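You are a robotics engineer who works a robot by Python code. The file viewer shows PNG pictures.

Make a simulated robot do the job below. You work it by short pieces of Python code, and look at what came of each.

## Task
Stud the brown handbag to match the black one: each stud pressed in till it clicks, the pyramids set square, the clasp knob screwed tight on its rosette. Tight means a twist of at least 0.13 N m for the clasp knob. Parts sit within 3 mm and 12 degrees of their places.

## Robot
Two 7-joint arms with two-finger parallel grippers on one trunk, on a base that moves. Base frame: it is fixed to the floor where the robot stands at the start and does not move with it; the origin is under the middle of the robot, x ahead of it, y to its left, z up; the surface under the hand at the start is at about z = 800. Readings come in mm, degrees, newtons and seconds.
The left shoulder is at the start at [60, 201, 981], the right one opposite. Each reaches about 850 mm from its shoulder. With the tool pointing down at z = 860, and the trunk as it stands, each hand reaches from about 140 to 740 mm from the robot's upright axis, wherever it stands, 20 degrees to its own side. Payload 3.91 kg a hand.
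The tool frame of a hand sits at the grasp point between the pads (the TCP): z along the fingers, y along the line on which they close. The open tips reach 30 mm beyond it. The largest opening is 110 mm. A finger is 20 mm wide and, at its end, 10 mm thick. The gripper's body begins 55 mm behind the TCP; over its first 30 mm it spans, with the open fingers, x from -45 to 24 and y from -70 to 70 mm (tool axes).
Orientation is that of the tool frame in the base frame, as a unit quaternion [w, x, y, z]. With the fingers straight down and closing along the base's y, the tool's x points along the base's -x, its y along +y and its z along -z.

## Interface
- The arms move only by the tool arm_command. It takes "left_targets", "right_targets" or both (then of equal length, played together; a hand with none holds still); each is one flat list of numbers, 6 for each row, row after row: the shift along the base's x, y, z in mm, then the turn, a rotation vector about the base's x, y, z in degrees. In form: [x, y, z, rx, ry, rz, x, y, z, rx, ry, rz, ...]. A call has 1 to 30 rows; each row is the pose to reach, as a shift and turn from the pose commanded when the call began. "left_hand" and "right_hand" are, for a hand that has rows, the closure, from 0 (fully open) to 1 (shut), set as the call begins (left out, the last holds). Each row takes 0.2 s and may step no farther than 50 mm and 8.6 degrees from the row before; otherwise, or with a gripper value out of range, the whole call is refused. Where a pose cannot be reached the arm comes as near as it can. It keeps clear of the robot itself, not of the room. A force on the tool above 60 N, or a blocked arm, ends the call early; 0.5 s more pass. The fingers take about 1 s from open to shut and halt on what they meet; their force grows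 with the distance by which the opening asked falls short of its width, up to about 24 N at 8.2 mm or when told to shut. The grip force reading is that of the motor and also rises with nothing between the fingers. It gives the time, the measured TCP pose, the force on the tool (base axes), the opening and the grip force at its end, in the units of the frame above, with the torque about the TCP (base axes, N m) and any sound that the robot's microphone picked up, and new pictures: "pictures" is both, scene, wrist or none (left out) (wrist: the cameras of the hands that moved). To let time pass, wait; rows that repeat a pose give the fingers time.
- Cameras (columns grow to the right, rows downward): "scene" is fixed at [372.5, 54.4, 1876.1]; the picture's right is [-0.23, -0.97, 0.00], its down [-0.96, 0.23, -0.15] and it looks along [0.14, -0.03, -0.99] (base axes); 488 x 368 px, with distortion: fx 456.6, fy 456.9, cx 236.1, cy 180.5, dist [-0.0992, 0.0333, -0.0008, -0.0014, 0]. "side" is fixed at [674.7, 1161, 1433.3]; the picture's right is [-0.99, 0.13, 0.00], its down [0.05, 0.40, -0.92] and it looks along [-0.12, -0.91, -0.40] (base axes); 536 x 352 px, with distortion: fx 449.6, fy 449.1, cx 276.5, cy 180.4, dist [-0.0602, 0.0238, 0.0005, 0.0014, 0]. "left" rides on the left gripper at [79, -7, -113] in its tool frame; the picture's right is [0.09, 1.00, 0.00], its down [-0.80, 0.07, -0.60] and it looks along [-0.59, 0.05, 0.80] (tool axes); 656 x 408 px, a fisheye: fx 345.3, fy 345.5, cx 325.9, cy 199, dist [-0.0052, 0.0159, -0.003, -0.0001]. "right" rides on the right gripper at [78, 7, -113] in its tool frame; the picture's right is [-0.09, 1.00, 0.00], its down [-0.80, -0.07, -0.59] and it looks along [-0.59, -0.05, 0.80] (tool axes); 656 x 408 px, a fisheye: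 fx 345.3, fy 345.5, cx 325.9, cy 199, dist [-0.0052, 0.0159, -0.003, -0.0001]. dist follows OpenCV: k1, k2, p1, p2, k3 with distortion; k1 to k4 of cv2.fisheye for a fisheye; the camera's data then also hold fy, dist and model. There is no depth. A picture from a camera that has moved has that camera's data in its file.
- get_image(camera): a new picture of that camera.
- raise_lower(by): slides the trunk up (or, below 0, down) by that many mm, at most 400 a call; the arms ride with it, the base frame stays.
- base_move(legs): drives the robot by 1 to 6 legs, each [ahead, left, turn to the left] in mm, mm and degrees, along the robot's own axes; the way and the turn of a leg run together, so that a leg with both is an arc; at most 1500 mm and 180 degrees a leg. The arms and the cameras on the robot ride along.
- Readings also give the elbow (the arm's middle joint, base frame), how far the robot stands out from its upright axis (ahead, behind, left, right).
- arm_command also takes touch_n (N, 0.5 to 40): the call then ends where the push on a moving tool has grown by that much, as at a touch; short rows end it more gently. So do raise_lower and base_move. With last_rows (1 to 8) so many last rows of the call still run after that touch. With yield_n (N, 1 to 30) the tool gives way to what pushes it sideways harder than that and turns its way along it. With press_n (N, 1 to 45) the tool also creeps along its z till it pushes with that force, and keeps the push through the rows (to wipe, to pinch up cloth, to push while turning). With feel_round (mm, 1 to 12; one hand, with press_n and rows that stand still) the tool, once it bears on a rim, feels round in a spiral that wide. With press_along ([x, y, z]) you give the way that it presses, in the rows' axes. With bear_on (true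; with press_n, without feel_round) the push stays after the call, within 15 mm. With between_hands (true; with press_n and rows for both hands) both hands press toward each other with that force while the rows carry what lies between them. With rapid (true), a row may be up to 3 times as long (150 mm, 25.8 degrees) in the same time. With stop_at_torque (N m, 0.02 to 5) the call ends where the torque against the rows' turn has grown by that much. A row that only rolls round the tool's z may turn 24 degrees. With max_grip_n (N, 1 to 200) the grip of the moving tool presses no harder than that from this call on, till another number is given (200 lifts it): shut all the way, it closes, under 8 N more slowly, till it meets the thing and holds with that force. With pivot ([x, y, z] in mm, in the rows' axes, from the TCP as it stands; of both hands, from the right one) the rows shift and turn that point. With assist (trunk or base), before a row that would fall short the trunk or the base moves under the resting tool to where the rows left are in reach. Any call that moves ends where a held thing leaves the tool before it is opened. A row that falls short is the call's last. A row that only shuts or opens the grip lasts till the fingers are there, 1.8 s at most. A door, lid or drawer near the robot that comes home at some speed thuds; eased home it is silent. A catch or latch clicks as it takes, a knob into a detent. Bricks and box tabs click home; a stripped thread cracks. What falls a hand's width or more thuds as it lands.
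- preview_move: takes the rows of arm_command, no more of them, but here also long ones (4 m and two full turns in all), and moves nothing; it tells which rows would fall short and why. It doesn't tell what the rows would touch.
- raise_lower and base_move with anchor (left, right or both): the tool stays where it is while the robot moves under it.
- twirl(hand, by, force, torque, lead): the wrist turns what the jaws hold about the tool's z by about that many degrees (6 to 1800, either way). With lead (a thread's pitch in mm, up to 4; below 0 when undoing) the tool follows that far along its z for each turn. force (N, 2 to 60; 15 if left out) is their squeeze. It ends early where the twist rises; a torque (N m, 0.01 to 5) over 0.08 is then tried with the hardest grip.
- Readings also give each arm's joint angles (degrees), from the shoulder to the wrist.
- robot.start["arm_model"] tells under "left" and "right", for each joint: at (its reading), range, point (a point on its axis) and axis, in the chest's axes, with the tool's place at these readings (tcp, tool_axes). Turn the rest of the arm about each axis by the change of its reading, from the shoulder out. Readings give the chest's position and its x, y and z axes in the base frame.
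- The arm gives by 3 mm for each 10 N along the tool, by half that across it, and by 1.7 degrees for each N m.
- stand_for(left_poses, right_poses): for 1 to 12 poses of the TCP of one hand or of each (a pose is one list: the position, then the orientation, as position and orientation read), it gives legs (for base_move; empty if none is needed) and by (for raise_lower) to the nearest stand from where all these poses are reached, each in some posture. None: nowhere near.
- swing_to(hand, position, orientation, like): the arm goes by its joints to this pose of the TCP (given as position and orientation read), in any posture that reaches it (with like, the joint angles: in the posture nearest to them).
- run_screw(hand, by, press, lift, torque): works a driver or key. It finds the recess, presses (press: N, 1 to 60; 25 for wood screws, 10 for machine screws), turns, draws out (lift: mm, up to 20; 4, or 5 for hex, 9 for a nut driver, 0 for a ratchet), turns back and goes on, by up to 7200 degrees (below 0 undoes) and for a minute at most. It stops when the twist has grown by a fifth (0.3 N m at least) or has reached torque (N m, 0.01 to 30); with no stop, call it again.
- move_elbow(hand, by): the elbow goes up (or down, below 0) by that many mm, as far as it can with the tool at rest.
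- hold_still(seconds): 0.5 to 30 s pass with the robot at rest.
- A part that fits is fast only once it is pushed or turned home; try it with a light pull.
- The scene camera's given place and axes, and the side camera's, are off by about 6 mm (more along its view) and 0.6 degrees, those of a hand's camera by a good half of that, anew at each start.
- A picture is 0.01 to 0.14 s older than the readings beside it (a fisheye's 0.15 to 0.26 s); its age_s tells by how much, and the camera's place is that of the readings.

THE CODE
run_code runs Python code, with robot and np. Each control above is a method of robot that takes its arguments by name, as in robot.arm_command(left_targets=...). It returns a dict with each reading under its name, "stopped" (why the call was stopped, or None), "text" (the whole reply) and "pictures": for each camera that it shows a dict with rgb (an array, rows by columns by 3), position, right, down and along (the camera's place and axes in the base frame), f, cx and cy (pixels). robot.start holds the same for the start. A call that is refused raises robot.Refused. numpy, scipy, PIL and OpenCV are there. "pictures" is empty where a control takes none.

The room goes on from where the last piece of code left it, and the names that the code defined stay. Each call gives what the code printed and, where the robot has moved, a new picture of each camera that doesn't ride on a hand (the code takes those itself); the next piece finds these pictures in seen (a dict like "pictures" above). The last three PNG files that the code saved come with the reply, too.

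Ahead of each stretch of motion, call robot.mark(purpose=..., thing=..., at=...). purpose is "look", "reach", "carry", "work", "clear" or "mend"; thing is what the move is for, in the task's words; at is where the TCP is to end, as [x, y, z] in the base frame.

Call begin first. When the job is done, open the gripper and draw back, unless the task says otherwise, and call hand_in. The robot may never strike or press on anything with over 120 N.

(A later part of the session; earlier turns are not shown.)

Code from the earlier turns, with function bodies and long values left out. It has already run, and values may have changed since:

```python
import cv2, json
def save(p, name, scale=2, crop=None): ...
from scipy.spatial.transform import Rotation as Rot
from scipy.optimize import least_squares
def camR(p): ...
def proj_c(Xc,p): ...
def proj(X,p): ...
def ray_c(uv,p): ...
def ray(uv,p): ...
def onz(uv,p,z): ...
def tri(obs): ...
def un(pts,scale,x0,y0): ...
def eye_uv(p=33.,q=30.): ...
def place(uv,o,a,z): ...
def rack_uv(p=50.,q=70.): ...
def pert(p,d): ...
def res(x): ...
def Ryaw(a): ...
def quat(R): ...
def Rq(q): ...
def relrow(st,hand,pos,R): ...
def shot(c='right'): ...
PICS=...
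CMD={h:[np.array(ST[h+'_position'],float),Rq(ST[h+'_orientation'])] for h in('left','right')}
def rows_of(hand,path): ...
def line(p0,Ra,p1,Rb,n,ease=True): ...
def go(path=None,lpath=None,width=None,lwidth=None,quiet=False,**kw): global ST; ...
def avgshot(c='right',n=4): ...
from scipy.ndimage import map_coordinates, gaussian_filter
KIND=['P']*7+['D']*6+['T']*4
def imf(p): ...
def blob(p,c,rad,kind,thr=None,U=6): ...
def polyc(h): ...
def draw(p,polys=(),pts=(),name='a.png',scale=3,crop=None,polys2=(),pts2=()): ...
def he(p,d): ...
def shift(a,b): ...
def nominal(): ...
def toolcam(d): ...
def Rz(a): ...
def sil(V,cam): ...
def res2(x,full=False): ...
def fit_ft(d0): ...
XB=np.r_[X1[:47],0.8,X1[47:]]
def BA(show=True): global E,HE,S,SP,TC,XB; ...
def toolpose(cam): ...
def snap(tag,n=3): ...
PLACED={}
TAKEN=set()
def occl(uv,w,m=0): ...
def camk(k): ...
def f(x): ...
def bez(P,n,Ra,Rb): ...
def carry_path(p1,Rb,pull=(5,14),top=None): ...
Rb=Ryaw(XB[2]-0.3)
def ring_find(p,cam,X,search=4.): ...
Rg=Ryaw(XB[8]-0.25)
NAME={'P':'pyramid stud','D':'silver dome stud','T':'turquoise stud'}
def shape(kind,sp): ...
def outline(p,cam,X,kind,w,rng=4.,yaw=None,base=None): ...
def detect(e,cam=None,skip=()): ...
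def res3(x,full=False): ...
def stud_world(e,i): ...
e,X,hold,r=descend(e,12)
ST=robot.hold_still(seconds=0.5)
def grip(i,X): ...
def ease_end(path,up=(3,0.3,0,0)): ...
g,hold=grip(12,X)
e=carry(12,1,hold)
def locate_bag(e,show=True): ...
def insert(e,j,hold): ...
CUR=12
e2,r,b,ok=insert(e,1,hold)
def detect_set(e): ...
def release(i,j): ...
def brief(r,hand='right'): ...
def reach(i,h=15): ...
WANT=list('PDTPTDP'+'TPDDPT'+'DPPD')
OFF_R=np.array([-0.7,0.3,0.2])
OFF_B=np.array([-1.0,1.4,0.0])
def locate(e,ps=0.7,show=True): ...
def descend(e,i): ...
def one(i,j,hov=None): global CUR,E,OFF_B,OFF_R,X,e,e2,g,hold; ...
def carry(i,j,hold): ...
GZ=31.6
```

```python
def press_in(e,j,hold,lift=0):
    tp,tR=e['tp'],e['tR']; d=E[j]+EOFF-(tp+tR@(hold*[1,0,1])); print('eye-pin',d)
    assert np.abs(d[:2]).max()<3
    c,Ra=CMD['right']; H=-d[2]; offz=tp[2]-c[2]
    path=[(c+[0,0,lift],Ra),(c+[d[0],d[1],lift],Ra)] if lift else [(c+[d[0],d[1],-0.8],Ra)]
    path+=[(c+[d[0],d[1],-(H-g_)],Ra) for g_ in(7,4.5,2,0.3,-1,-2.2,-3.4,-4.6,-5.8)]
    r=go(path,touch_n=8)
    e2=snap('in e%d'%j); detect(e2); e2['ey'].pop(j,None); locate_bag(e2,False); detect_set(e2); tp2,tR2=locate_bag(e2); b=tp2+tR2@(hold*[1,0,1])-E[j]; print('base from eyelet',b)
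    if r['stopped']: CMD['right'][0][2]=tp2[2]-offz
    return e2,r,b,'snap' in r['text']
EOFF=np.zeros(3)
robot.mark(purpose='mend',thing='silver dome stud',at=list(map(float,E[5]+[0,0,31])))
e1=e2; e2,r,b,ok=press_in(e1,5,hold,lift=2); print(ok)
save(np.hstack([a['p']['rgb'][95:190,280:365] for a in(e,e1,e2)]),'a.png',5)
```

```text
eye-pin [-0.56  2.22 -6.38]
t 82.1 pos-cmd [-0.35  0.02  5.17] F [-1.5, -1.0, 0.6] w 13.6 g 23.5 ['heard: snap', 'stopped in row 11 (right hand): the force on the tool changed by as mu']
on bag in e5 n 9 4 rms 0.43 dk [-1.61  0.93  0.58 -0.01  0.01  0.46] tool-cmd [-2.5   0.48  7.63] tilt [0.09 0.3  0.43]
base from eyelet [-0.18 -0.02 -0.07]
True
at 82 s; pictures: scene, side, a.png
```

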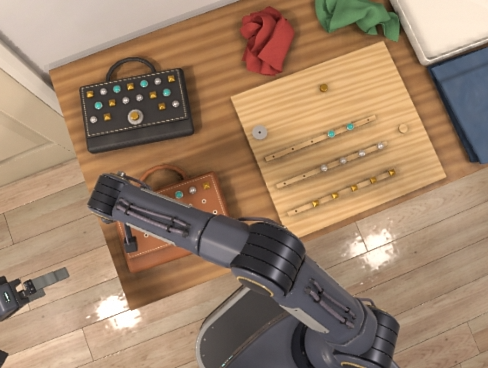

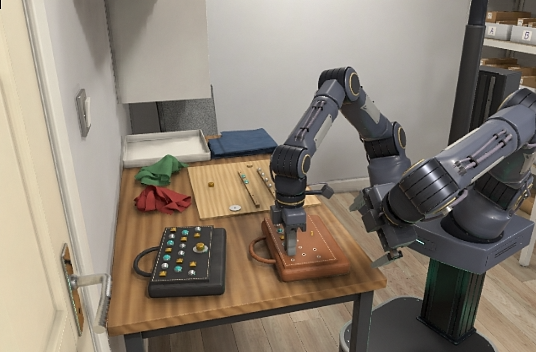

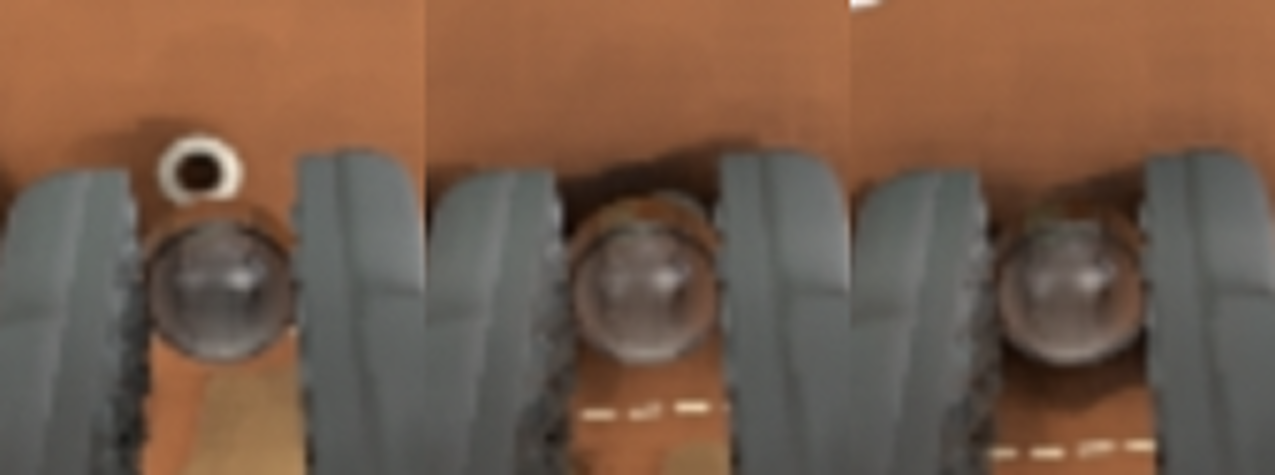

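```python
def reach(i,h=15):
    robot.mark(purpose='reach',thing=NAME[KIND[i]],at=list(map(float,S[i]+[0,0,32])))
    tgt=S[i]+[0,0,GZ+h+3]-OFF_R; p0,Ra=CMD['right']; a=p0+[0,0,10]
    path=[(a,Ra)]+bez([a,[a[0],a[1],925],[*(tgt[:2]+(p0[:2]-tgt[:2])*0.08),max(905,tgt[2]+35)],tgt],None,Ra,Rg)
    r=go(ease_end(path,(3,0.5,0))); assert not r['stopped']
    e=snap('hover s%d'%i); detect(e); locate(e); return e
def descend(e,i):
    assert i in e['st']
    X=stud_world(e,i); c,Ra=CMD['right']; now=e['tp']-c
    assert np.abs(now-OFF_R).max()<5
    off=OFF_R+(now-OFF_R)*[.15,.15,.3]; d=X+[0,0,GZ]-(c+off); print('step',d,'own offset',X-S[i]); H=-d[2]
    zs=list(np.linspace(0,H-1.5,4)[1:])+[H]
    r=go([(c+[d[0]*min(1,(k+1)/2),d[1]*min(1,(k+1)/2),-z],Ra) for k,z in enumerate(zs)],touch_n=3)
    assert not r['stopped']
    return X
def carry(i,j,hold):
    robot.mark(purpose='carry',thing=NAME[KIND[i]],at=list(map(float,E[j]+[0,0,31])))
    tgt=E[j]+[0,0,26]-Rb@(hold*[1,0,1])-OFF_B
    r=go(ease_end(carry_path(tgt+[0,0,3],Rb),(3,0.5,0))); TAKEN.add(i); assert not r['stopped']
    e=snap('hover e%d'%j); detect(e); locate_bag(e,False); detect_set(e); locate_bag(e); return e
def lower(e,j,hold):
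    c,Ra=CMD['right']; now=e['tp']-c; assert np.abs(now-OFF_B).max()<5
    d=-(now-OFF_B)*[.25,.25,.3]
    r=go([(c+d+[0,0,g_-26],Ra) for g_ in(21,16,12.3,10.9,10.7,10.7)],touch_n=3); assert not r['stopped']
    e1=snap('low e%d'%j); detect(e1,he(pert(e1['p'],np.r_[e['tp']-toolpose(he(e['p'],HE))[0],0,0,0]*.5),HE)); e1['ey'].pop(j,None); locate_bag(e1,False); detect_set(e1); locate_bag(e1); return e1
def finish(i,j,e1,e2):
    global E,OFF_B
    sh=np.mean([a['tp']-toolpose(he(a['p'],HE))[0] for a in(e1,e2)]+[a['tp']-a['pos'] for a in(e1,e2)],0)*[.7,.7,0]
    newB=e1['tp']-e1['cmd'][0]; newB[:2]=(newB[:2]+(e2['tp']-e2['cmd'][0])[:2])/2
    E=E-sh; OFF_B=newB-sh; OFF_R[2]=OFF_B[2]; print('bag shift',-sh,'OFF_B',OFF_B)
    release(i,j)
def one(i,j,hov=None):
    global CUR,OFF_R,OFF_B,e,g,e1,e2,hold,X
    CUR=i; assert KIND[i]==WANT[j] and i not in TAKEN and j not in PLACED
    e=hov or reach(i)
    X=descend(e,i)
    g,hold=grip(i,X); assert 12<ST['right_width']<17.5 and abs(hold[2]-GZ)<1.3
    OFF_R=0.6*OFF_R+0.4*(g['tp']-g['cmd'][0]); OFF_B[2]=OFF_R[2]=(g['tp']-g['cmd'][0])[2]
    e=carry(i,j,hold); assert 12<ST['right_width']<17.5
    e1=lower(e,j,hold)
    robot.mark(purpose='work',thing=NAME[KIND[i]],at=list(map(float,E[j]+[0,0,31])))
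    e2,r,b,ok=press_in(e1,j,hold)
    save(np.hstack([a['p']['rgb'][95:190,280:365] for a in(g,e,e1,e2)]),'s%d.png'%j,4)
    assert ok and -2.2<b[2]<0.9, 'no snap'
    finish(i,j,e1,e2)
OFF_R=np.array([-1.05,-0.05,2.0])
sh=np.array([-1.6*.7,0,0]); E=E-sh; OFF_B=np.array([-2.4,0.5,2.0])-sh
release(7,5)
one(1,6)
```

```text
t 86.9 pos-cmd [ 1.23 -0.44 -0.05] F [-0.9, -0.6, 0.4] w 23.6 g 0.1 []
on rack hover s1 n 5 rms 0.49 dk [ 0.01 -0.82 -0.69 -0.02  0.01 -0.02] tool-cmd [ 0.41 -2.08  0.69] tilt [ 0.15  0.11 -0.19]
step [ -0.22   0.36 -14.61] own offset [-0.01  0.06  0.  ]
t 88.0 pos-cmd [-0.24 -0.3   0.16] F [-0.8, -0.6, -0.6] w 23.6 g 0.0 []
t 88.9 pos-cmd [-0.04 -0.2   0.46] F [-0.6, 0.5, 0.8] w 13.2 g 24.0 []
on rack gripped s1 n 5 rms 0.44 dk [-0.37  0.28  0.04 -0.03  0.   -0.02] tool-cmd [-0.19 -0.31  1.48] tilt [0.11 0.22 0.32]
stud in tool [ 0.53 -0.04 31.47]
t 93.2 pos-cmd [-1.1   0.99  0.66] F [-0.3, -0.4, -0.1] w 13.2 g 23.9 []
on bag hover e6 n 10 6 rms 0.35 dk [-0.57  0.37  0.4  -0.    0.    0.53] tool-cmd [-2.12  1.2   1.1 ] tilt [0.1 0.1 0.5]
t 94.8 pos-cmd [-0.31  0.66  0.55] F [-0.2, -0.5, 0.6] w 13.2 g 24.4 []
on bag low e6 n 8 5 rms 0.41 dk [-1.83 -0.24  0.28  0.01  0.01  0.49] tool-cmd [-2.54  0.79  1.3 ] tilt [0.06 0.08 0.49]
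eye-pin [  1.09  -0.14 -10.64]
t 97.3 pos-cmd [-2.1  -0.3   6.38] F [-1.2, -1.3, 0.2] w 13.2 g 23.9 ['heard: snap', 'stopped in row 10 (right hand): the force on the tool changed by as mu']
on bag in e6 n 8 5 rms 0.44 dk [-1.77 -0.75 -0.15 -0.03  0.03  0.52] tool-cmd [-2.52  0.8   7.54] tilt [0.11 0.2  0.56]
base from eyelet [-0.05  0.03  0.44]
bag shift [ 1.11 -0.27 -0.  ] OFF_B [-1.42  0.52  1.3 ]
at 98 s; pictures: scene, side, s6.png
```

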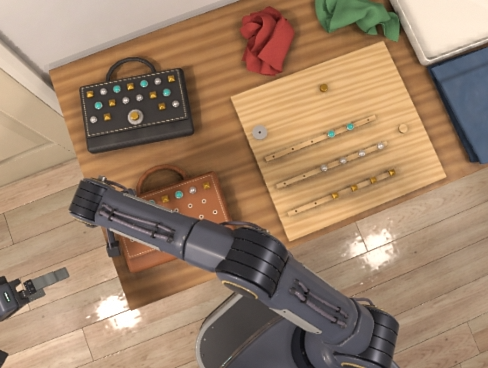

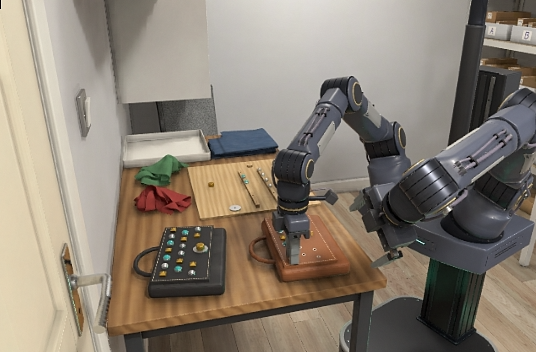

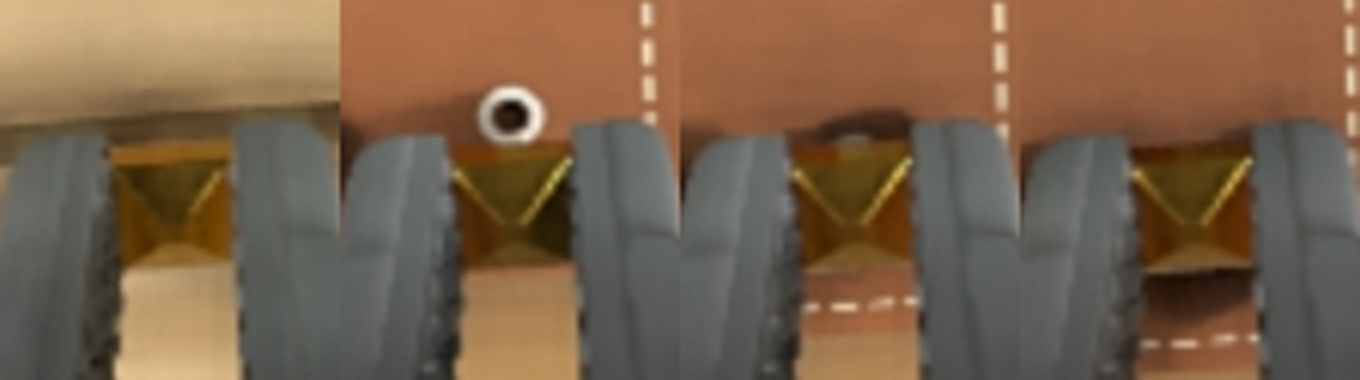

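```python
def turn_bag(a,about):
    global E,Rb
    E=(E-about)@Rz(a).T+about; XB[2]+=a; Rb=Ryaw(XB[2]-0.1)
def finish(i,j,e1,e2):
    global E,OFF_B
    sh=np.mean([a['tp']-toolpose(he(a['p'],HE))[0] for a in(e1,e2)]+[a['tp']-a['pos'] for a in(e1,e2)],0)*[.7,.7,0]
    yw=np.mean([np.degrees(Rot.from_matrix(a['tR']@toolpose(he(a['p'],HE))[1].T).as_rotvec())[2] for a in(e1,e2)])
    newB=e1['tp']-e1['cmd'][0]; newB[:2]=(newB[:2]+(e2['tp']-e2['cmd'][0])[:2])/2
    E=E-sh; turn_bag(-0.7*yw,E[j].copy()); OFF_B=newB-sh; OFF_R[2]=OFF_B[2]; print('bag shift',-sh,round(-0.7*yw,2),'OFF_B',OFF_B)
    release(i,j)
turn_bag(-0.45,E[6].copy())
one(15,7); print('-----'); one(2,8)
```

```text
t 102.6 pos-cmd [ 1.14  0.34 -1.25] F [0.1, -1.0, 0.2] w 24.2 g 0.1 []
on rack hover s15 n 3 rms 0.86 dk [-0.95 -0.73  0.41 -0.03  0.02 -0.07] tool-cmd [ 0.07 -0.67 -0.05] tilt [ 0.02  0.21 -0.28]
step [ -0.28  -0.01 -14.6 ] own offset [-0.16 -0.08  0.  ]
t 103.7 pos-cmd [-0.17  2.84 -1.05] F [-0.4, 1.3, 0.5] w 24.2 g 0.0 []
t 104.5 pos-cmd [0.43 1.74 0.05] F [-0.5, -0.9, -0.7] w 15.5 g 23.9 []
on rack gripped s15 n 2 rms 0.53 dk [ 0.32  0.92 -0.03  0.02 -0.01 -0.  ] tool-cmd [-0.11  0.44  0.67] tilt [-0.06  0.32  0.26]
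stud in tool [ 0.39 -0.59 31.38]
t 108.4 pos-cmd [-0.93  1.89  0.55] F [-0.8, 0.4, -0.2] w 15.5 g 24.1 []
on bag hover e7 n 10 5 rms 0.34 dk [-0.99  1.21  0.31  0.04 -0.01 -0.  ] tool-cmd [-1.83  1.74  1.69] tilt [-0.05  0.18  0.02]
t 109.8 pos-cmd [-0.34  2.29 -0.14] F [0.7, 0.8, -0.3] w 15.5 g 24.2 []
on bag low e7 n 9 5 rms 0.44 dk [-1.05  0.08  1.13  0.02 -0.02  0.04] tool-cmd [-0.98  0.59  1.5 ] tilt [0.02 0.12 0.04]
eye-pin [ -0.48   0.23 -11.23]
t 112.3 pos-cmd [-0.46 -0.24  6.08] F [-1.2, 0.8, -0.4] w 15.5 g 23.9 ['heard: snap', 'stopped in row 10 (right hand): the force on the tool changed by as mu']
on bag in e7 n 9 5 rms 0.37 dk [-1.05  0.02 -0.67 -0.04 -0.    0.  ] tool-cmd [-1.23  0.56  6.93] tilt [ 0.04  0.19 -0.09]
base from eyelet [-0.29 -0.01 -0.37]
bag shift [ 0.61  0.14 -0.  ] -0.01 OFF_B [-0.49  0.71  1.5 ]
-----
t 116.1 pos-cmd [-0.64  0.21 -0.45] F [-0.3, -0.4, -0.9] w 24.0 g 0.0 []
on rack hover s2 n 4 rms 0.34 dk [-0.28  0.68 -0.33  0.02  0.02  0.01] tool-cmd [-0.89 -0.45 -0.02] tilt [-0.08  0.23 -0.09]
step [  0.08   0.07 -14.54] own offset [ 0.01 -0.01  0.  ]
t 117.2 pos-cmd [-0.01  1.34  0.1 ] F [-0.6, 0.6, -0.6] w 24.0 g 0.1 []
t 118.0 pos-cmd [-0.21  1.84  0.5 ] F [0.7, 1.0, 1.4] w 12.6 g 23.7 []
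on rack gripped s2 n 3 rms 0.74 dk [ 0.86 -1.02  0.69 -0.05 -0.04 -0.03] tool-cmd [-1.26  0.37  1.16] tilt [-0.15  0.15 -0.01]
stud in tool [-0.77 -0.38 31.71]
t 121.0 pos-cmd [ 0.36  1.9  -0.9 ] F [-0.5, 0.8, -0.7] w 12.6 g 24.0 []
on bag hover e8 n 9 5 rms 0.64 dk [ 0.01  2.36  1.74  0.01 -0.02 -0.12] tool-cmd [-0.1   2.87  2.8 ] tilt [-0.13  0.17  0.27]
t 122.4 pos-cmd [-0.94  3.04  0.59] F [-0.1, -0.6, -1.1] w 12.6 g 24.4 []
on bag low e8 n 8 4 rms 0.39 dk [ 1.36 -1.   -0.46 -0.01 -0.02 -0.13] tool-cmd [0.29 2.12 1.98] tilt [-0.1   0.25  0.27]
eye-pin [ -0.55  -0.81 -11.02]
t 124.7 pos-cmd [0.11 1.55 6.42] F [1.8, -0.5, -0.3] w 12.6 g 23.9 ['heard: snap', 'stopped in row 9 (right hand): the force on the tool changed by as muc']
on bag in e8 n 8 4 rms 0.45 dk [ 0.75  1.57  0.86  0.01 -0.02 -0.06] tool-cmd [0.32 2.1  8.06] tilt [-0.04  0.15  0.33]
base from eyelet [0.09 0.01 0.28]
bag shift [-0.63  0.01 -0.  ] 0.06 OFF_B [-0.33  2.12  1.98]
at 126 s; pictures: scene, side, s7.png, s8.png
```

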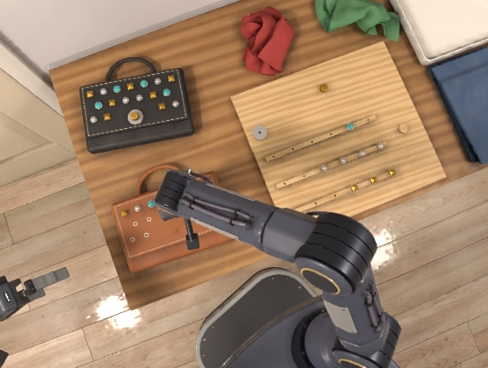

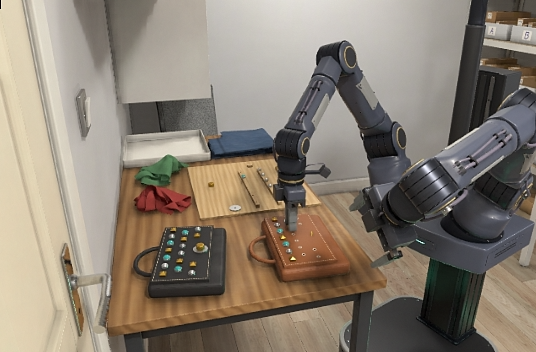

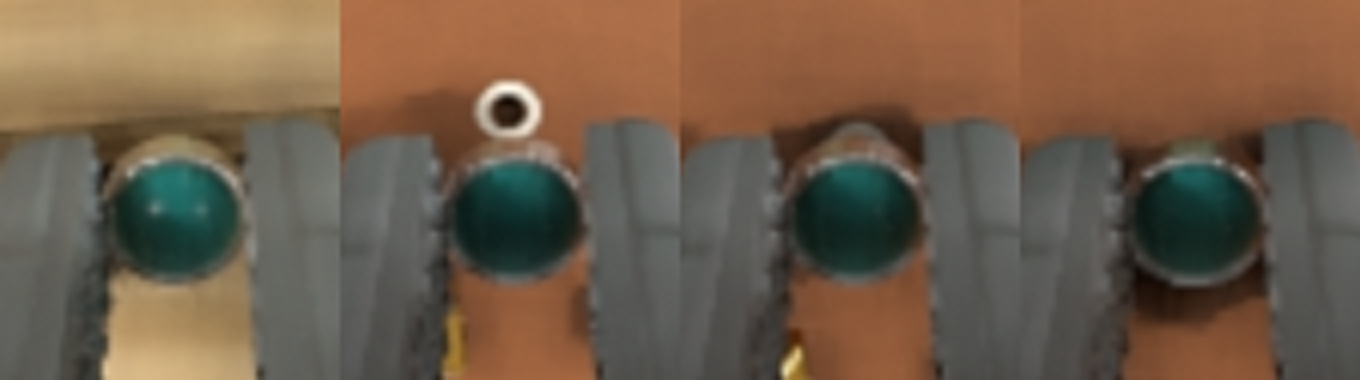

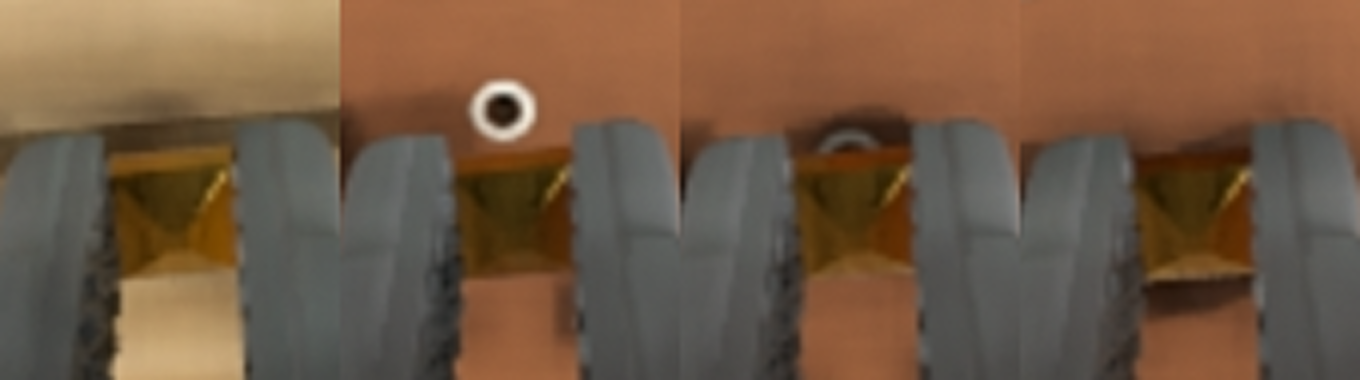

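```python
S_all=place(np.array([(-(i%6)*XB[10],(i//6)*XB[11]) for i in range(18)]),XB[6:8],XB[8],XB[9])
def dot_find(p,cam,X,search=2.5):
    st=0.25; n=int((search+3.5)/st); g=np.arange(-n,n+1)*st
    gx,gy=np.meshgrid(g,g,indexing='ij'); W=np.c_[X[0]+gx.ravel(),X[1]+gy.ravel(),np.full(gx.size,X[2])]
    uv=proj(W,cam); im=imf(p); ch=im.mean(2)
    if uv.min()<1 or uv[:,0].max()>654: return None,0
    patch=map_coordinates(ch,[uv[:,1],uv[:,0]],order=3,mode='nearest').reshape(gx.shape).astype(np.float32)
    m=int(3.25/st); t=np.arange(-m-8,m+9)*st; rr=np.hypot(*np.meshgrid(t,t)); mmpp=np.linalg.norm(cam['position']-X)/cam['f']
    T=gaussian_filter(np.where(rr<1.6,0.,1.),0.7*mmpp/st).astype(np.float32)[8:-8,8:-8]
    cc=cv2.matchTemplate(patch,np.ascontiguousarray(T),cv2.TM_CCOEFF_NORMED); i,j=np.unravel_index(cc.argmax(),cc.shape)
    if min(i,j)==0 or i==cc.shape[0]-1 or j==cc.shape[1]-1: return None,0
    di=0.5*(cc[i-1,j]-cc[i+1,j])/(cc[i-1,j]-2*cc[i,j]+cc[i+1,j]); dj=0.5*(cc[i,j-1]-cc[i,j+1])/(cc[i,j-1]-2*cc[i,j]+cc[i,j+1])
    Y=np.array([X[0]+(i+di+m-n)*st,X[1]+(j+dj+m-n)*st,X[2]])
    return proj(Y,cam)[0],float(cc[i,j])
def detect_holes(e,cam):
    e['ho']={}
    for i in list(e['taken'])+[17]:
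        c=proj(S_all[i],cam)[0]
        if (S_all[i]-cam['position'])@cam['along']>0 and 0<c[1] and not occl(c,e['w'],6):
            u,sc=dot_find(e['p'],cam,S_all[i])
            if sc>0.85: e['ho'][i]=u
def locate(e,ps=0.7,show=True):
    ms={i:polyc(h)[0] for i,h in e['st'].items()}; detect_holes(e,he(e['p'],HE))
    def f(dk):
        cam=he(pert(e['p'],dk),HE); rr=[dk/np.array([ps,ps,.6]+[.08]*3),[(toolpose(cam)[0][2]-e['pos'][2]-.4)/.7]]
        for i,c in ms.items(): rr.append((polyc(sil(shape(KIND[i],SP)@Rz(XB[8]).T+S[i],cam))[0]-c)/.4)
        for i,u in e['ho'].items(): rr.append((proj(S_all[i],cam)[0]-u)/.3)
        return np.concatenate(rr)
    s=least_squares(f,np.zeros(6),loss='soft_l1',f_scale=1.5); cam=he(pert(e['p'],s.x),HE); e['cam']=cam; e['tp'],e['tR']=toolpose(cam)
    if show: print('on rack',e['tag'],'n',len(e['st']),len(e['ho']),'rms',np.sqrt((s.fun**2).mean()).round(2),'dk',s.x,'tool-cmd',e['tp']-e['cmd'][0])
    return e['tp'],e['tR']
for a in PICS:
    if a['tag'].startswith(('gripped s15','gripped s2','hover s15','hover s2','gripped s1','gripped s7')):
        locate(a); i=int(a['tag'].split(' s')[1]); print('   ',a['tR'].T@(S[i]-a['tp']),{k:(u-proj(S_all[k],a['cam'])[0]).round(1).tolist() for k,u in a['ho'].items()})
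a=[a for a in PICS if a['tag']=='gripped s15'][0]
draw(a['p'],list(a['st'].values()),list(a['ho'].values()),'a.png',3,(0,0,656,290))
```

```text
on rack gripped s12 n 6 0 rms 0.46 dk [ 0.04 -0.44 -0.13  0.01 -0.03 -0.07] tool-cmd [-0.6   0.5   0.53]
    [ 0.15 -0.44 32.13] {}
on rack gripped s13 n 5 1 rms 0.47 dk [ 0.13 -0.18  0.84 -0.02 -0.05 -0.02] tool-cmd [-1.18 -0.56  0.82]
    [ 0.06  0.32 31.8 ] {17: [0.1, -0.0]}
on rack gripped s14 n 4 1 rms 0.6 dk [-0.42 -0.37 -0.02 -0.01 -0.01 -0.09] tool-cmd [-1.04 -0.45  1.63]
    [ 0.16 -0.77 32.85] {17: [0.2, 0.1]}
on rack gripped s7 n 6 0 rms 0.43 dk [-0.54 -0.12 -0.26  0.05  0.04 -0.03] tool-cmd [-1.06  0.08  2.44]
    [-1.46 -0.12 30.71] {}
on rack gripped s1 n 5 0 rms 0.4 dk [-0.38  0.28  0.06 -0.03  0.   -0.01] tool-cmd [-0.2  -0.3   1.51]
    [ 0.52 -0.11 31.5 ] {}
on rack hover s15 n 3 3 rms 0.78 dk [-1.1  -0.77  0.36 -0.05  0.01 -0.05] tool-cmd [-0.07 -0.72 -0.09]
    [ 0.39  0.62 45.2 ] {12: [-0.0, 0.1], 13: [0.0, 0.0], 17: [0.2, 0.1]}
on rack gripped s15 n 2 2 rms 0.52 dk [ 0.23  0.94  0.22  0.04 -0.02 -0.02] tool-cmd [-0.18  0.47  0.93]
    [ 0.16 -0.58 31.63] {12: [-0.1, -0.0], 17: [0.2, 0.0]}
on rack hover s2 n 4 1 rms 0.49 dk [-0.34  0.7  -0.    0.07  0.02 -0.03] tool-cmd [-0.95 -0.36  0.31]
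    [-0.72  0.38 45.41] {0: [-0.2, -0.2]}
on rack gripped s2 n 3 0 rms 0.73 dk [ 0.83 -1.    0.75 -0.04 -0.04 -0.03] tool-cmd [-1.29  0.39  1.22]
    [-0.78 -0.4  31.77] {}
at 126 s; pictures: a.png
```

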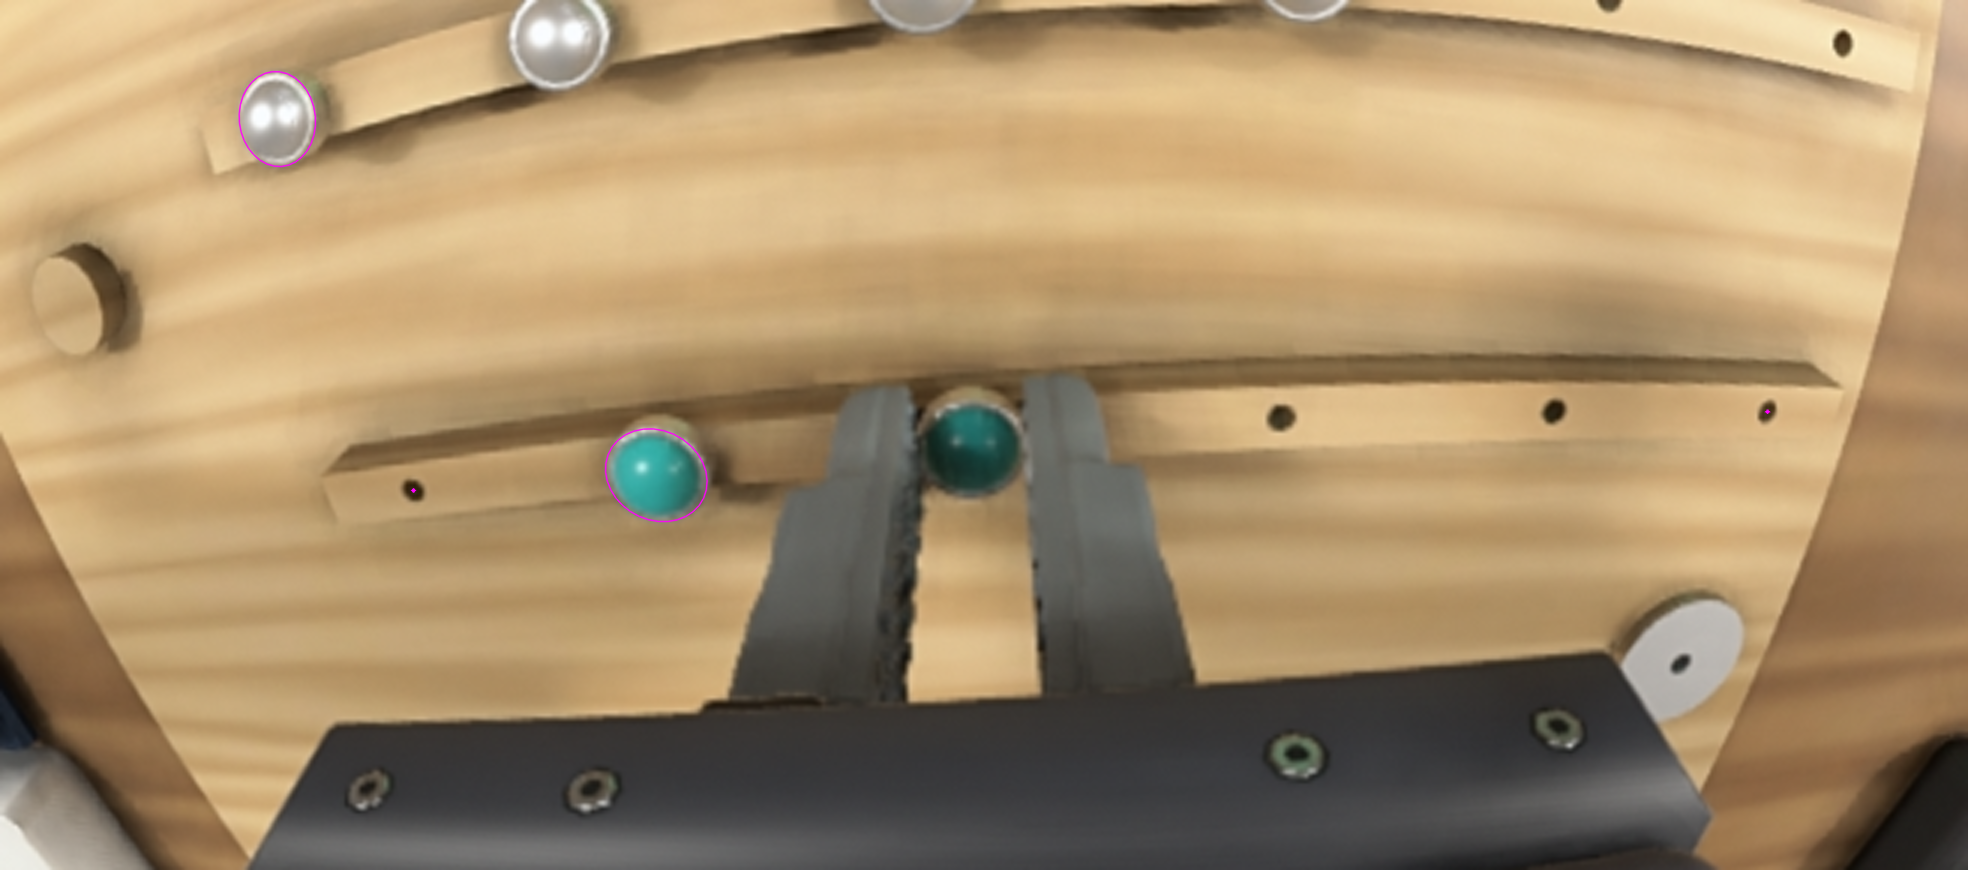

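```python
def dot_find(p,cam,X,search=2.75):
    st=0.25; n=int((search+4)/st); g=np.arange(-n,n+1)*st
    gx,gy=np.meshgrid(g,g,indexing='ij'); W=np.c_[X[0]+gx.ravel(),X[1]+gy.ravel(),np.full(gx.size,X[2])]
    uv=proj(W,cam); im=imf(p); ch=im.mean(2)
    if uv.min()<1 or uv[:,0].max()>654: return None,0
    patch=map_coordinates(ch,[uv[:,1],uv[:,0]],order=3,mode='nearest').reshape(gx.shape).astype(np.float32)
    m=int(3.5/st); t=np.arange(-m-8,m+9)*st; rr=np.hypot(*np.meshgrid(t,t)); mmpp=np.linalg.norm(cam['position']-X)/cam['f']
    T=gaussian_filter(np.where(rr<2.2,0.,1.),0.7*mmpp/st).astype(np.float32)[8:-8,8:-8]
    cc=cv2.matchTemplate(patch,np.ascontiguousarray(T),cv2.TM_CCOEFF_NORMED); i,j=np.unravel_index(cc.argmax(),cc.shape)
    if min(i,j)==0 or i==cc.shape[0]-1 or j==cc.shape[1]-1: return None,0
    di=0.5*(cc[i-1,j]-cc[i+1,j])/(cc[i-1,j]-2*cc[i,j]+cc[i+1,j]); dj=0.5*(cc[i,j-1]-cc[i,j+1])/(cc[i,j-1]-2*cc[i,j]+cc[i,j+1])
    Y=np.array([X[0]+(i+di+m-n)*st,X[1]+(j+dj+m-n)*st,X[2]])
    return proj(Y,cam)[0],float(cc[i,j])
for a in PICS:
    if a['tag'] in('gripped s15','gripped s2'):
        locate(a); i=int(a['tag'].split(' s')[1]); print('   ',a['tR'].T@(S[i]-a['tp']),{k:(u-proj(S_all[k],a['cam'])[0]).round(1).tolist() for k,u in a['ho'].items()})
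assert len(a.get('ho',{}))>=0
one(8,9); print('-----'); one(9,10)
```

```text
on rack gripped s15 n 2 4 rms 0.46 dk [ 0.22  0.97  0.24  0.04 -0.02 -0.02] tool-cmd [-0.19  0.51  0.95]
    [ 0.15 -0.61 31.65] {12: [-0.1, -0.0], 13: [0.0, 0.0], 14: [-0.0, -0.0], 17: [0.2, 0.0]}
on rack gripped s2 n 3 2 rms 0.86 dk [ 0.93 -0.77  1.17  0.02 -0.04 -0.15] tool-cmd [-1.19  0.58  1.64]
    [-0.65 -0.61 32.19] {0: [-0.1, -0.2], 1: [0.0, -0.1]}
t 128.6 pos-cmd [0.28 0.05 0.63] F [0.7, 0.5, 0.1] w 23.9 g 0.1 []
on rack hover s8 n 6 2 rms 0.68 dk [-0.14  0.4   0.07  0.05  0.02 -0.11] tool-cmd [-1.11  0.74  2.58]
step [ -0.13  -0.11 -15.18] own offset [-0.18 -0.03  0.  ]
t 129.7 pos-cmd [-0.79  0.55  0.81] F [0.4, 0.4, -0.1] w 23.9 g 0.0 []
t 130.5 pos-cmd [0.21 0.15 1.41] F [-1.3, 0.3, 0.5] w 13.6 g 23.7 []
on rack gripped s8 n 5 2 rms 0.49 dk [ 0.7   0.49  0.13  0.05 -0.   -0.04] tool-cmd [-0.51 -0.28  2.59]
stud in tool [ 0.11  0.54 32.03]
t 133.7 pos-cmd [0.25 0.17 3.21] F [-0.3, 0.8, -0.7] w 13.6 g 24.1 []
on bag hover e9 n 7 6 rms 0.49 dk [ 0.28  0.18  1.34 -0.01 -0.03  0.03] tool-cmd [ 0.94 -0.14  4.73] tilt [0.04 0.23 0.17]
t 135.1 pos-cmd [0.87 1.31 0.95] F [0.3, -0.2, 0.2] w 13.6 g 24.1 []
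on bag low e9 n 7 5 rms 0.26 dk [-0.41 -0.64  0.02  0.01 -0.01  0.11] tool-cmd [-0.25  1.05  2.27] tilt [0.05 0.28 0.21]
eye-pin [ 0.39  0.48 -9.74]
t 137.7 pos-cmd [0.67 0.63 6.6 ] F [1.5, -0.4, -1.3] w 13.5 g 24.5 ['heard: snap', 'stopped in row 10 (right hand): the force on the tool changed by as mu']
on bag in e9 n 7 5 rms 0.23 dk [-0.04  0.24 -0.09  0.01 -0.    0.05] tool-cmd [-0.61  1.05  7.45] tilt [-0.1   0.1   0.21]
base from eyelet [-0.27 -0.09 -0.62]
bag shift [ 0.49 -0.   -0.  ] -0.06 OFF_B [0.07 1.05 2.27]
-----
t 141.9 pos-cmd [-0.46 -0.03  3.32] F [0.5, -0.1, 0.1] w 24.3 g 0.0 []
on rack hover s9 n 4 3 rms 0.69 dk [-0.22 -0.19  1.52  0.02 -0.01 -0.06] tool-cmd [ 0.13 -0.56  3.98]
step [ -0.32   0.07 -15.51] own offset [-0.2  -0.02  0.  ]
t 142.9 pos-cmd [ 0.76 -0.6   2.13] F [-0.5, -0.3, 1.0] w 24.3 g 0.1 []
t 143.7 pos-cmd [-0.14 -0.2   1.13] F [0.5, 0.0, 0.7] w 13.8 g 23.7 []
on rack gripped s9 n 3 3 rms 0.78 dk [-0.02  0.33 -0.41  0.08  0.03 -0.12] tool-cmd [ 0.22 -0.09  3.11]
stud in tool [ 0.55  0.2  31.93]
t 147.4 pos-cmd [-0.66  2.52  1.63] F [0.1, -0.8, 0.6] w 13.8 g 23.9 []
on bag hover e10 n 7 7 rms 0.64 dk [ 1.11  2.15  1.77  0.   -0.04  0.07] tool-cmd [-0.64  2.98  3.8 ] tilt [-0.13  0.43  0.48]
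t 148.7 pos-cmd [1.46 2.6  0.74] F [-0.5, 0.0, 0.6] w 13.8 g 23.7 []
on bag low e10 n 6 6 rms 0.34 dk [ 0.45  1.01  0.51  0.02 -0.02  0.12] tool-cmd [0.47 1.33 1.35] tilt [-0.25  0.35  0.43]
eye-pin [-0.39  0.34 -8.74]
t 151.2 pos-cmd [0.15 1.36 5.18] F [1.4, -0.6, -1.4] w 13.8 g 23.8 ['heard: snap', 'stopped in row 10 (right hand): the force on the tool changed by as mu']
on bag in e10 n 6 6 rms 0.35 dk [ 0.02  0.61 -0.32  0.01 -0.   -0.02] tool-cmd [0.23 1.2  6.66] tilt [-0.16  0.35  0.39]
base from eyelet [-0.24 -0.08 -0.49]
bag shift [ 0.07 -0.07 -0.  ] -0.03 OFF_B [0.42 1.2  1.35]
at 152 s; pictures: scene, side, s9.png, s10.png
```

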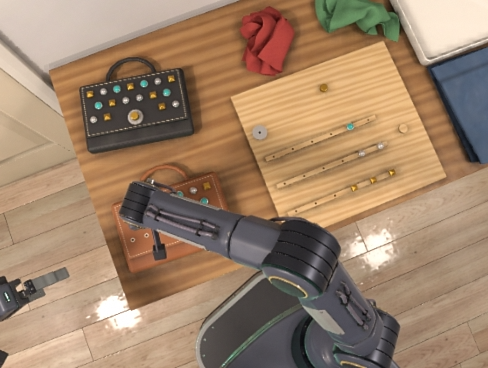

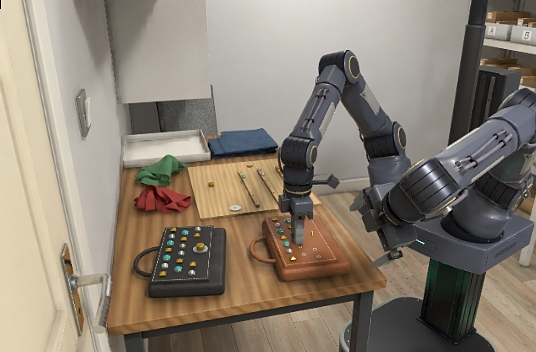

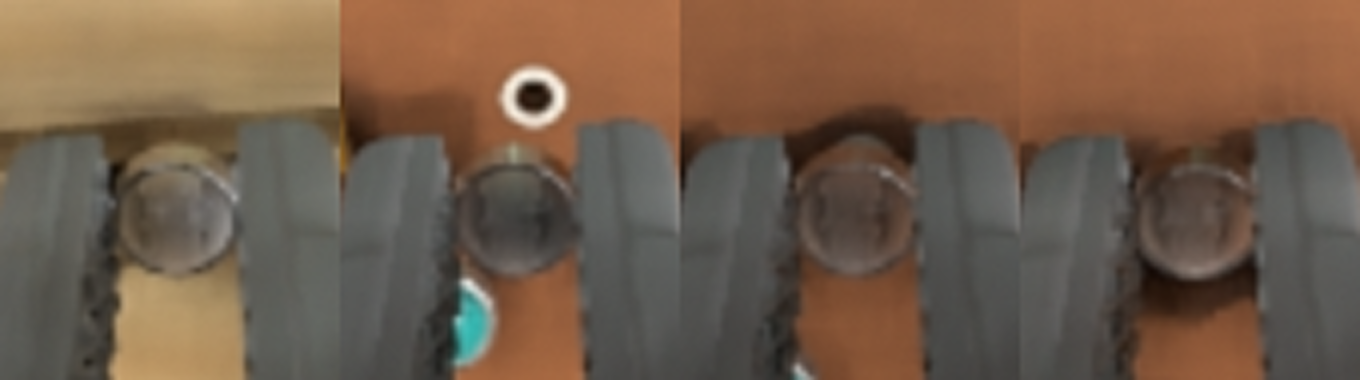

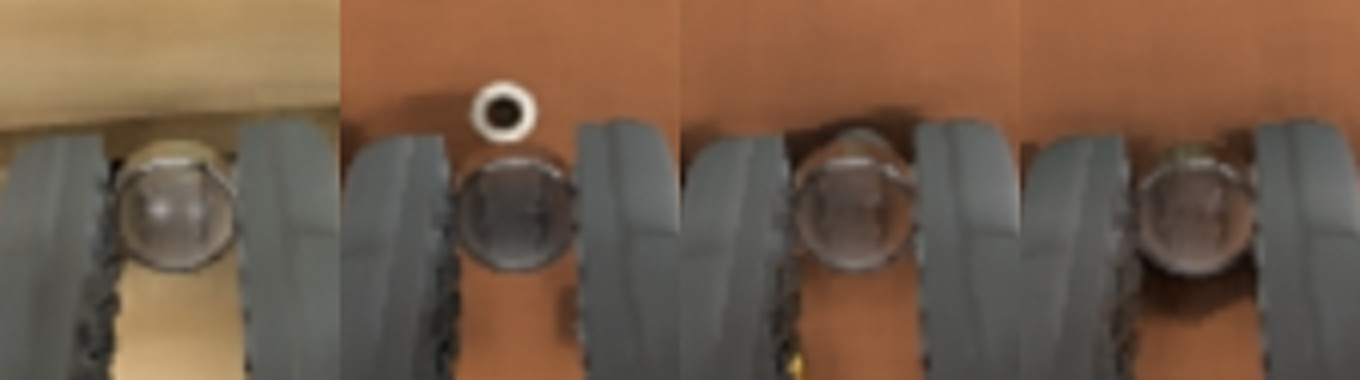

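```python
def lower(e,j,hold):
    c,Ra=CMD['right']; now=e['tp']-c; assert np.abs(now-OFF_B).max()<5
    d=-(now-OFF_B)*[.25,.25,.3]
    r=go([(c+d+[0,0,g_-26],Ra) for g_ in(21.5,17,13.2,11.8,11.6,11.6)],touch_n=3); assert not r['stopped']
    e1=snap('low e%d'%j); detect(e1,he(pert(e1['p'],np.r_[e['tp']-toolpose(he(e['p'],HE))[0],0,0,0]*.5),HE)); e1['ey'].pop(j,None); locate_bag(e1,False); detect_set(e1); locate_bag(e1); return e1
one(3,11); print('-----'); one(16,12)
```

```text
t 155.7 pos-cmd [-0.74 -0.6   1.6 ] F [-0.2, 0.6, -1.0] w 24.3 g 0.1 []
on rack hover s3 n 3 3 rms 0.41 dk [-0.58 -0.08  0.16  0.04  0.02 -0.07] tool-cmd [-1.51 -0.99  1.92]
step [  0.25   0.22 -15.17] own offset [0.07 0.07 0.  ]
t 156.9 pos-cmd [-0.89  1.38 -0.13] F [-0.2, -0.4, 0.1] w 24.3 g 0.1 []
t 157.7 pos-cmd [-1.19  0.98  0.07] F [0.5, -1.9, 1.4] w 13.1 g 24.1 []
on rack gripped s3 n 2 3 rms 0.74 dk [-0.53 -0.18  0.21  0.06  0.02 -0.12] tool-cmd [-1.16  0.15  1.89]
stud in tool [-0.76 -0.46 31.97]
t 162.2 pos-cmd [-0.85  0.6   0.28] F [0.3, -0.2, 0.3] w 13.1 g 23.6 []
on bag hover e11 n 5 7 rms 0.54 dk [ 0.81  2.06  1.15  0.   -0.02  0.13] tool-cmd [-0.72  1.75  0.99] tilt [-0.05  0.02  0.08]
t 163.5 pos-cmd [0.16 1.54 0.61] F [0.3, 0.4, 0.0] w 13.1 g 24.4 []
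on bag low e11 n 5 7 rms 0.49 dk [ 2.23  0.7   0.45  0.   -0.02  0.16] tool-cmd [1.91 1.35 0.82] tilt [-0.04  0.02  0.08]
eye-pin [ -1.76   0.   -10.79]
t 166.2 pos-cmd [-0.88  0.04  5.2 ] F [1.8, 0.1, 0.3] w 13.1 g 23.8 ['heard: snap', 'stopped in row 10 (right hand): the force on the tool changed by as mu']
on bag in e11 n 5 7 rms 0.49 dk [ 2.62  0.65 -0.02 -0.   -0.01  0.06] tool-cmd [1.83 1.35 6.63] tilt [ 0.   -0.12 -0.01]
base from eyelet [-0.    0.01  0.01]
bag shift [-1.64 -0.49 -0.  ] -0.08 OFF_B [0.23 0.86 0.82]
-----
t 171.2 pos-cmd [-2.16  1.74 -0.63] F [-0.3, 0.4, 0.5] w 23.9 g 0.0 []
on rack hover s16 n 1 4 rms 0.94 dk [ 0.44 -1.8  -1.15 -0.03  0.01 -0.07] tool-cmd [-1.5   0.62  0.65]
step [ -0.03  -0.12 -14.95] own offset [-0.16 -0.03  0.  ]
t 172.3 pos-cmd [-1.62  0.16  0.92] F [0.2, 0.6, -0.4] w 23.9 g 0.1 []
t 173.1 pos-cmd [-1.62  0.16  1.12] F [-0.5, 0.0, -0.3] w 15.7 g 24.2 []
on rack gripped s16 n 0 5 rms 0.67 dk [-1.07  0.34 -0.25  0.07  0.04 -0.12] tool-cmd [-2.37  0.7   0.96]
stud in tool [-1.74 -0.77 31.78]
t 178.2 pos-cmd [-0.47  0.89 -0.27] F [0.3, 0.2, 0.0] w 15.7 g 24.2 []
on bag hover e12 n 5 8 rms 0.42 dk [-1.16  1.5  -0.37  0.02  0.01 -0.14] tool-cmd [-0.71  2.95  0.74] tilt [-0.1   0.22  0.08]
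t 179.5 pos-cmd [ 0.6   1.21 -1.13] F [0.4, 0.6, -0.3] w 15.7 g 24.1 []
on bag low e12 n 4 8 rms 0.36 dk [ 0.94 -0.49 -0.12  0.   -0.01 -0.08] tool-cmd [ 0.22  1.32 -0.  ] tilt [-0.18  0.24  0.06]
eye-pin [ -0.09   0.16 -10.7 ]
t 182.1 pos-cmd [0.18 0.64 3.76] F [-0.3, -0.1, -0.4] w 15.7 g 23.6 ['heard: snap', 'stopped in row 10 (right hand): the force on the tool changed by as mu']
on bag in e12 n 4 8 rms 0.46 dk [ 1.07 -0.14  0.58 -0.04 -0.01 -0.05] tool-cmd [-0.08  1.27  5.25] tilt [-0.12  0.2   0.03]
base from eyelet [-0.28 -0.02 -0.55]
bag shift [-0.25  0.02 -0.  ] 0.05 OFF_B [-0.18  1.32 -0.  ]
at 183 s; pictures: scene, side, s11.png, s12.png
```

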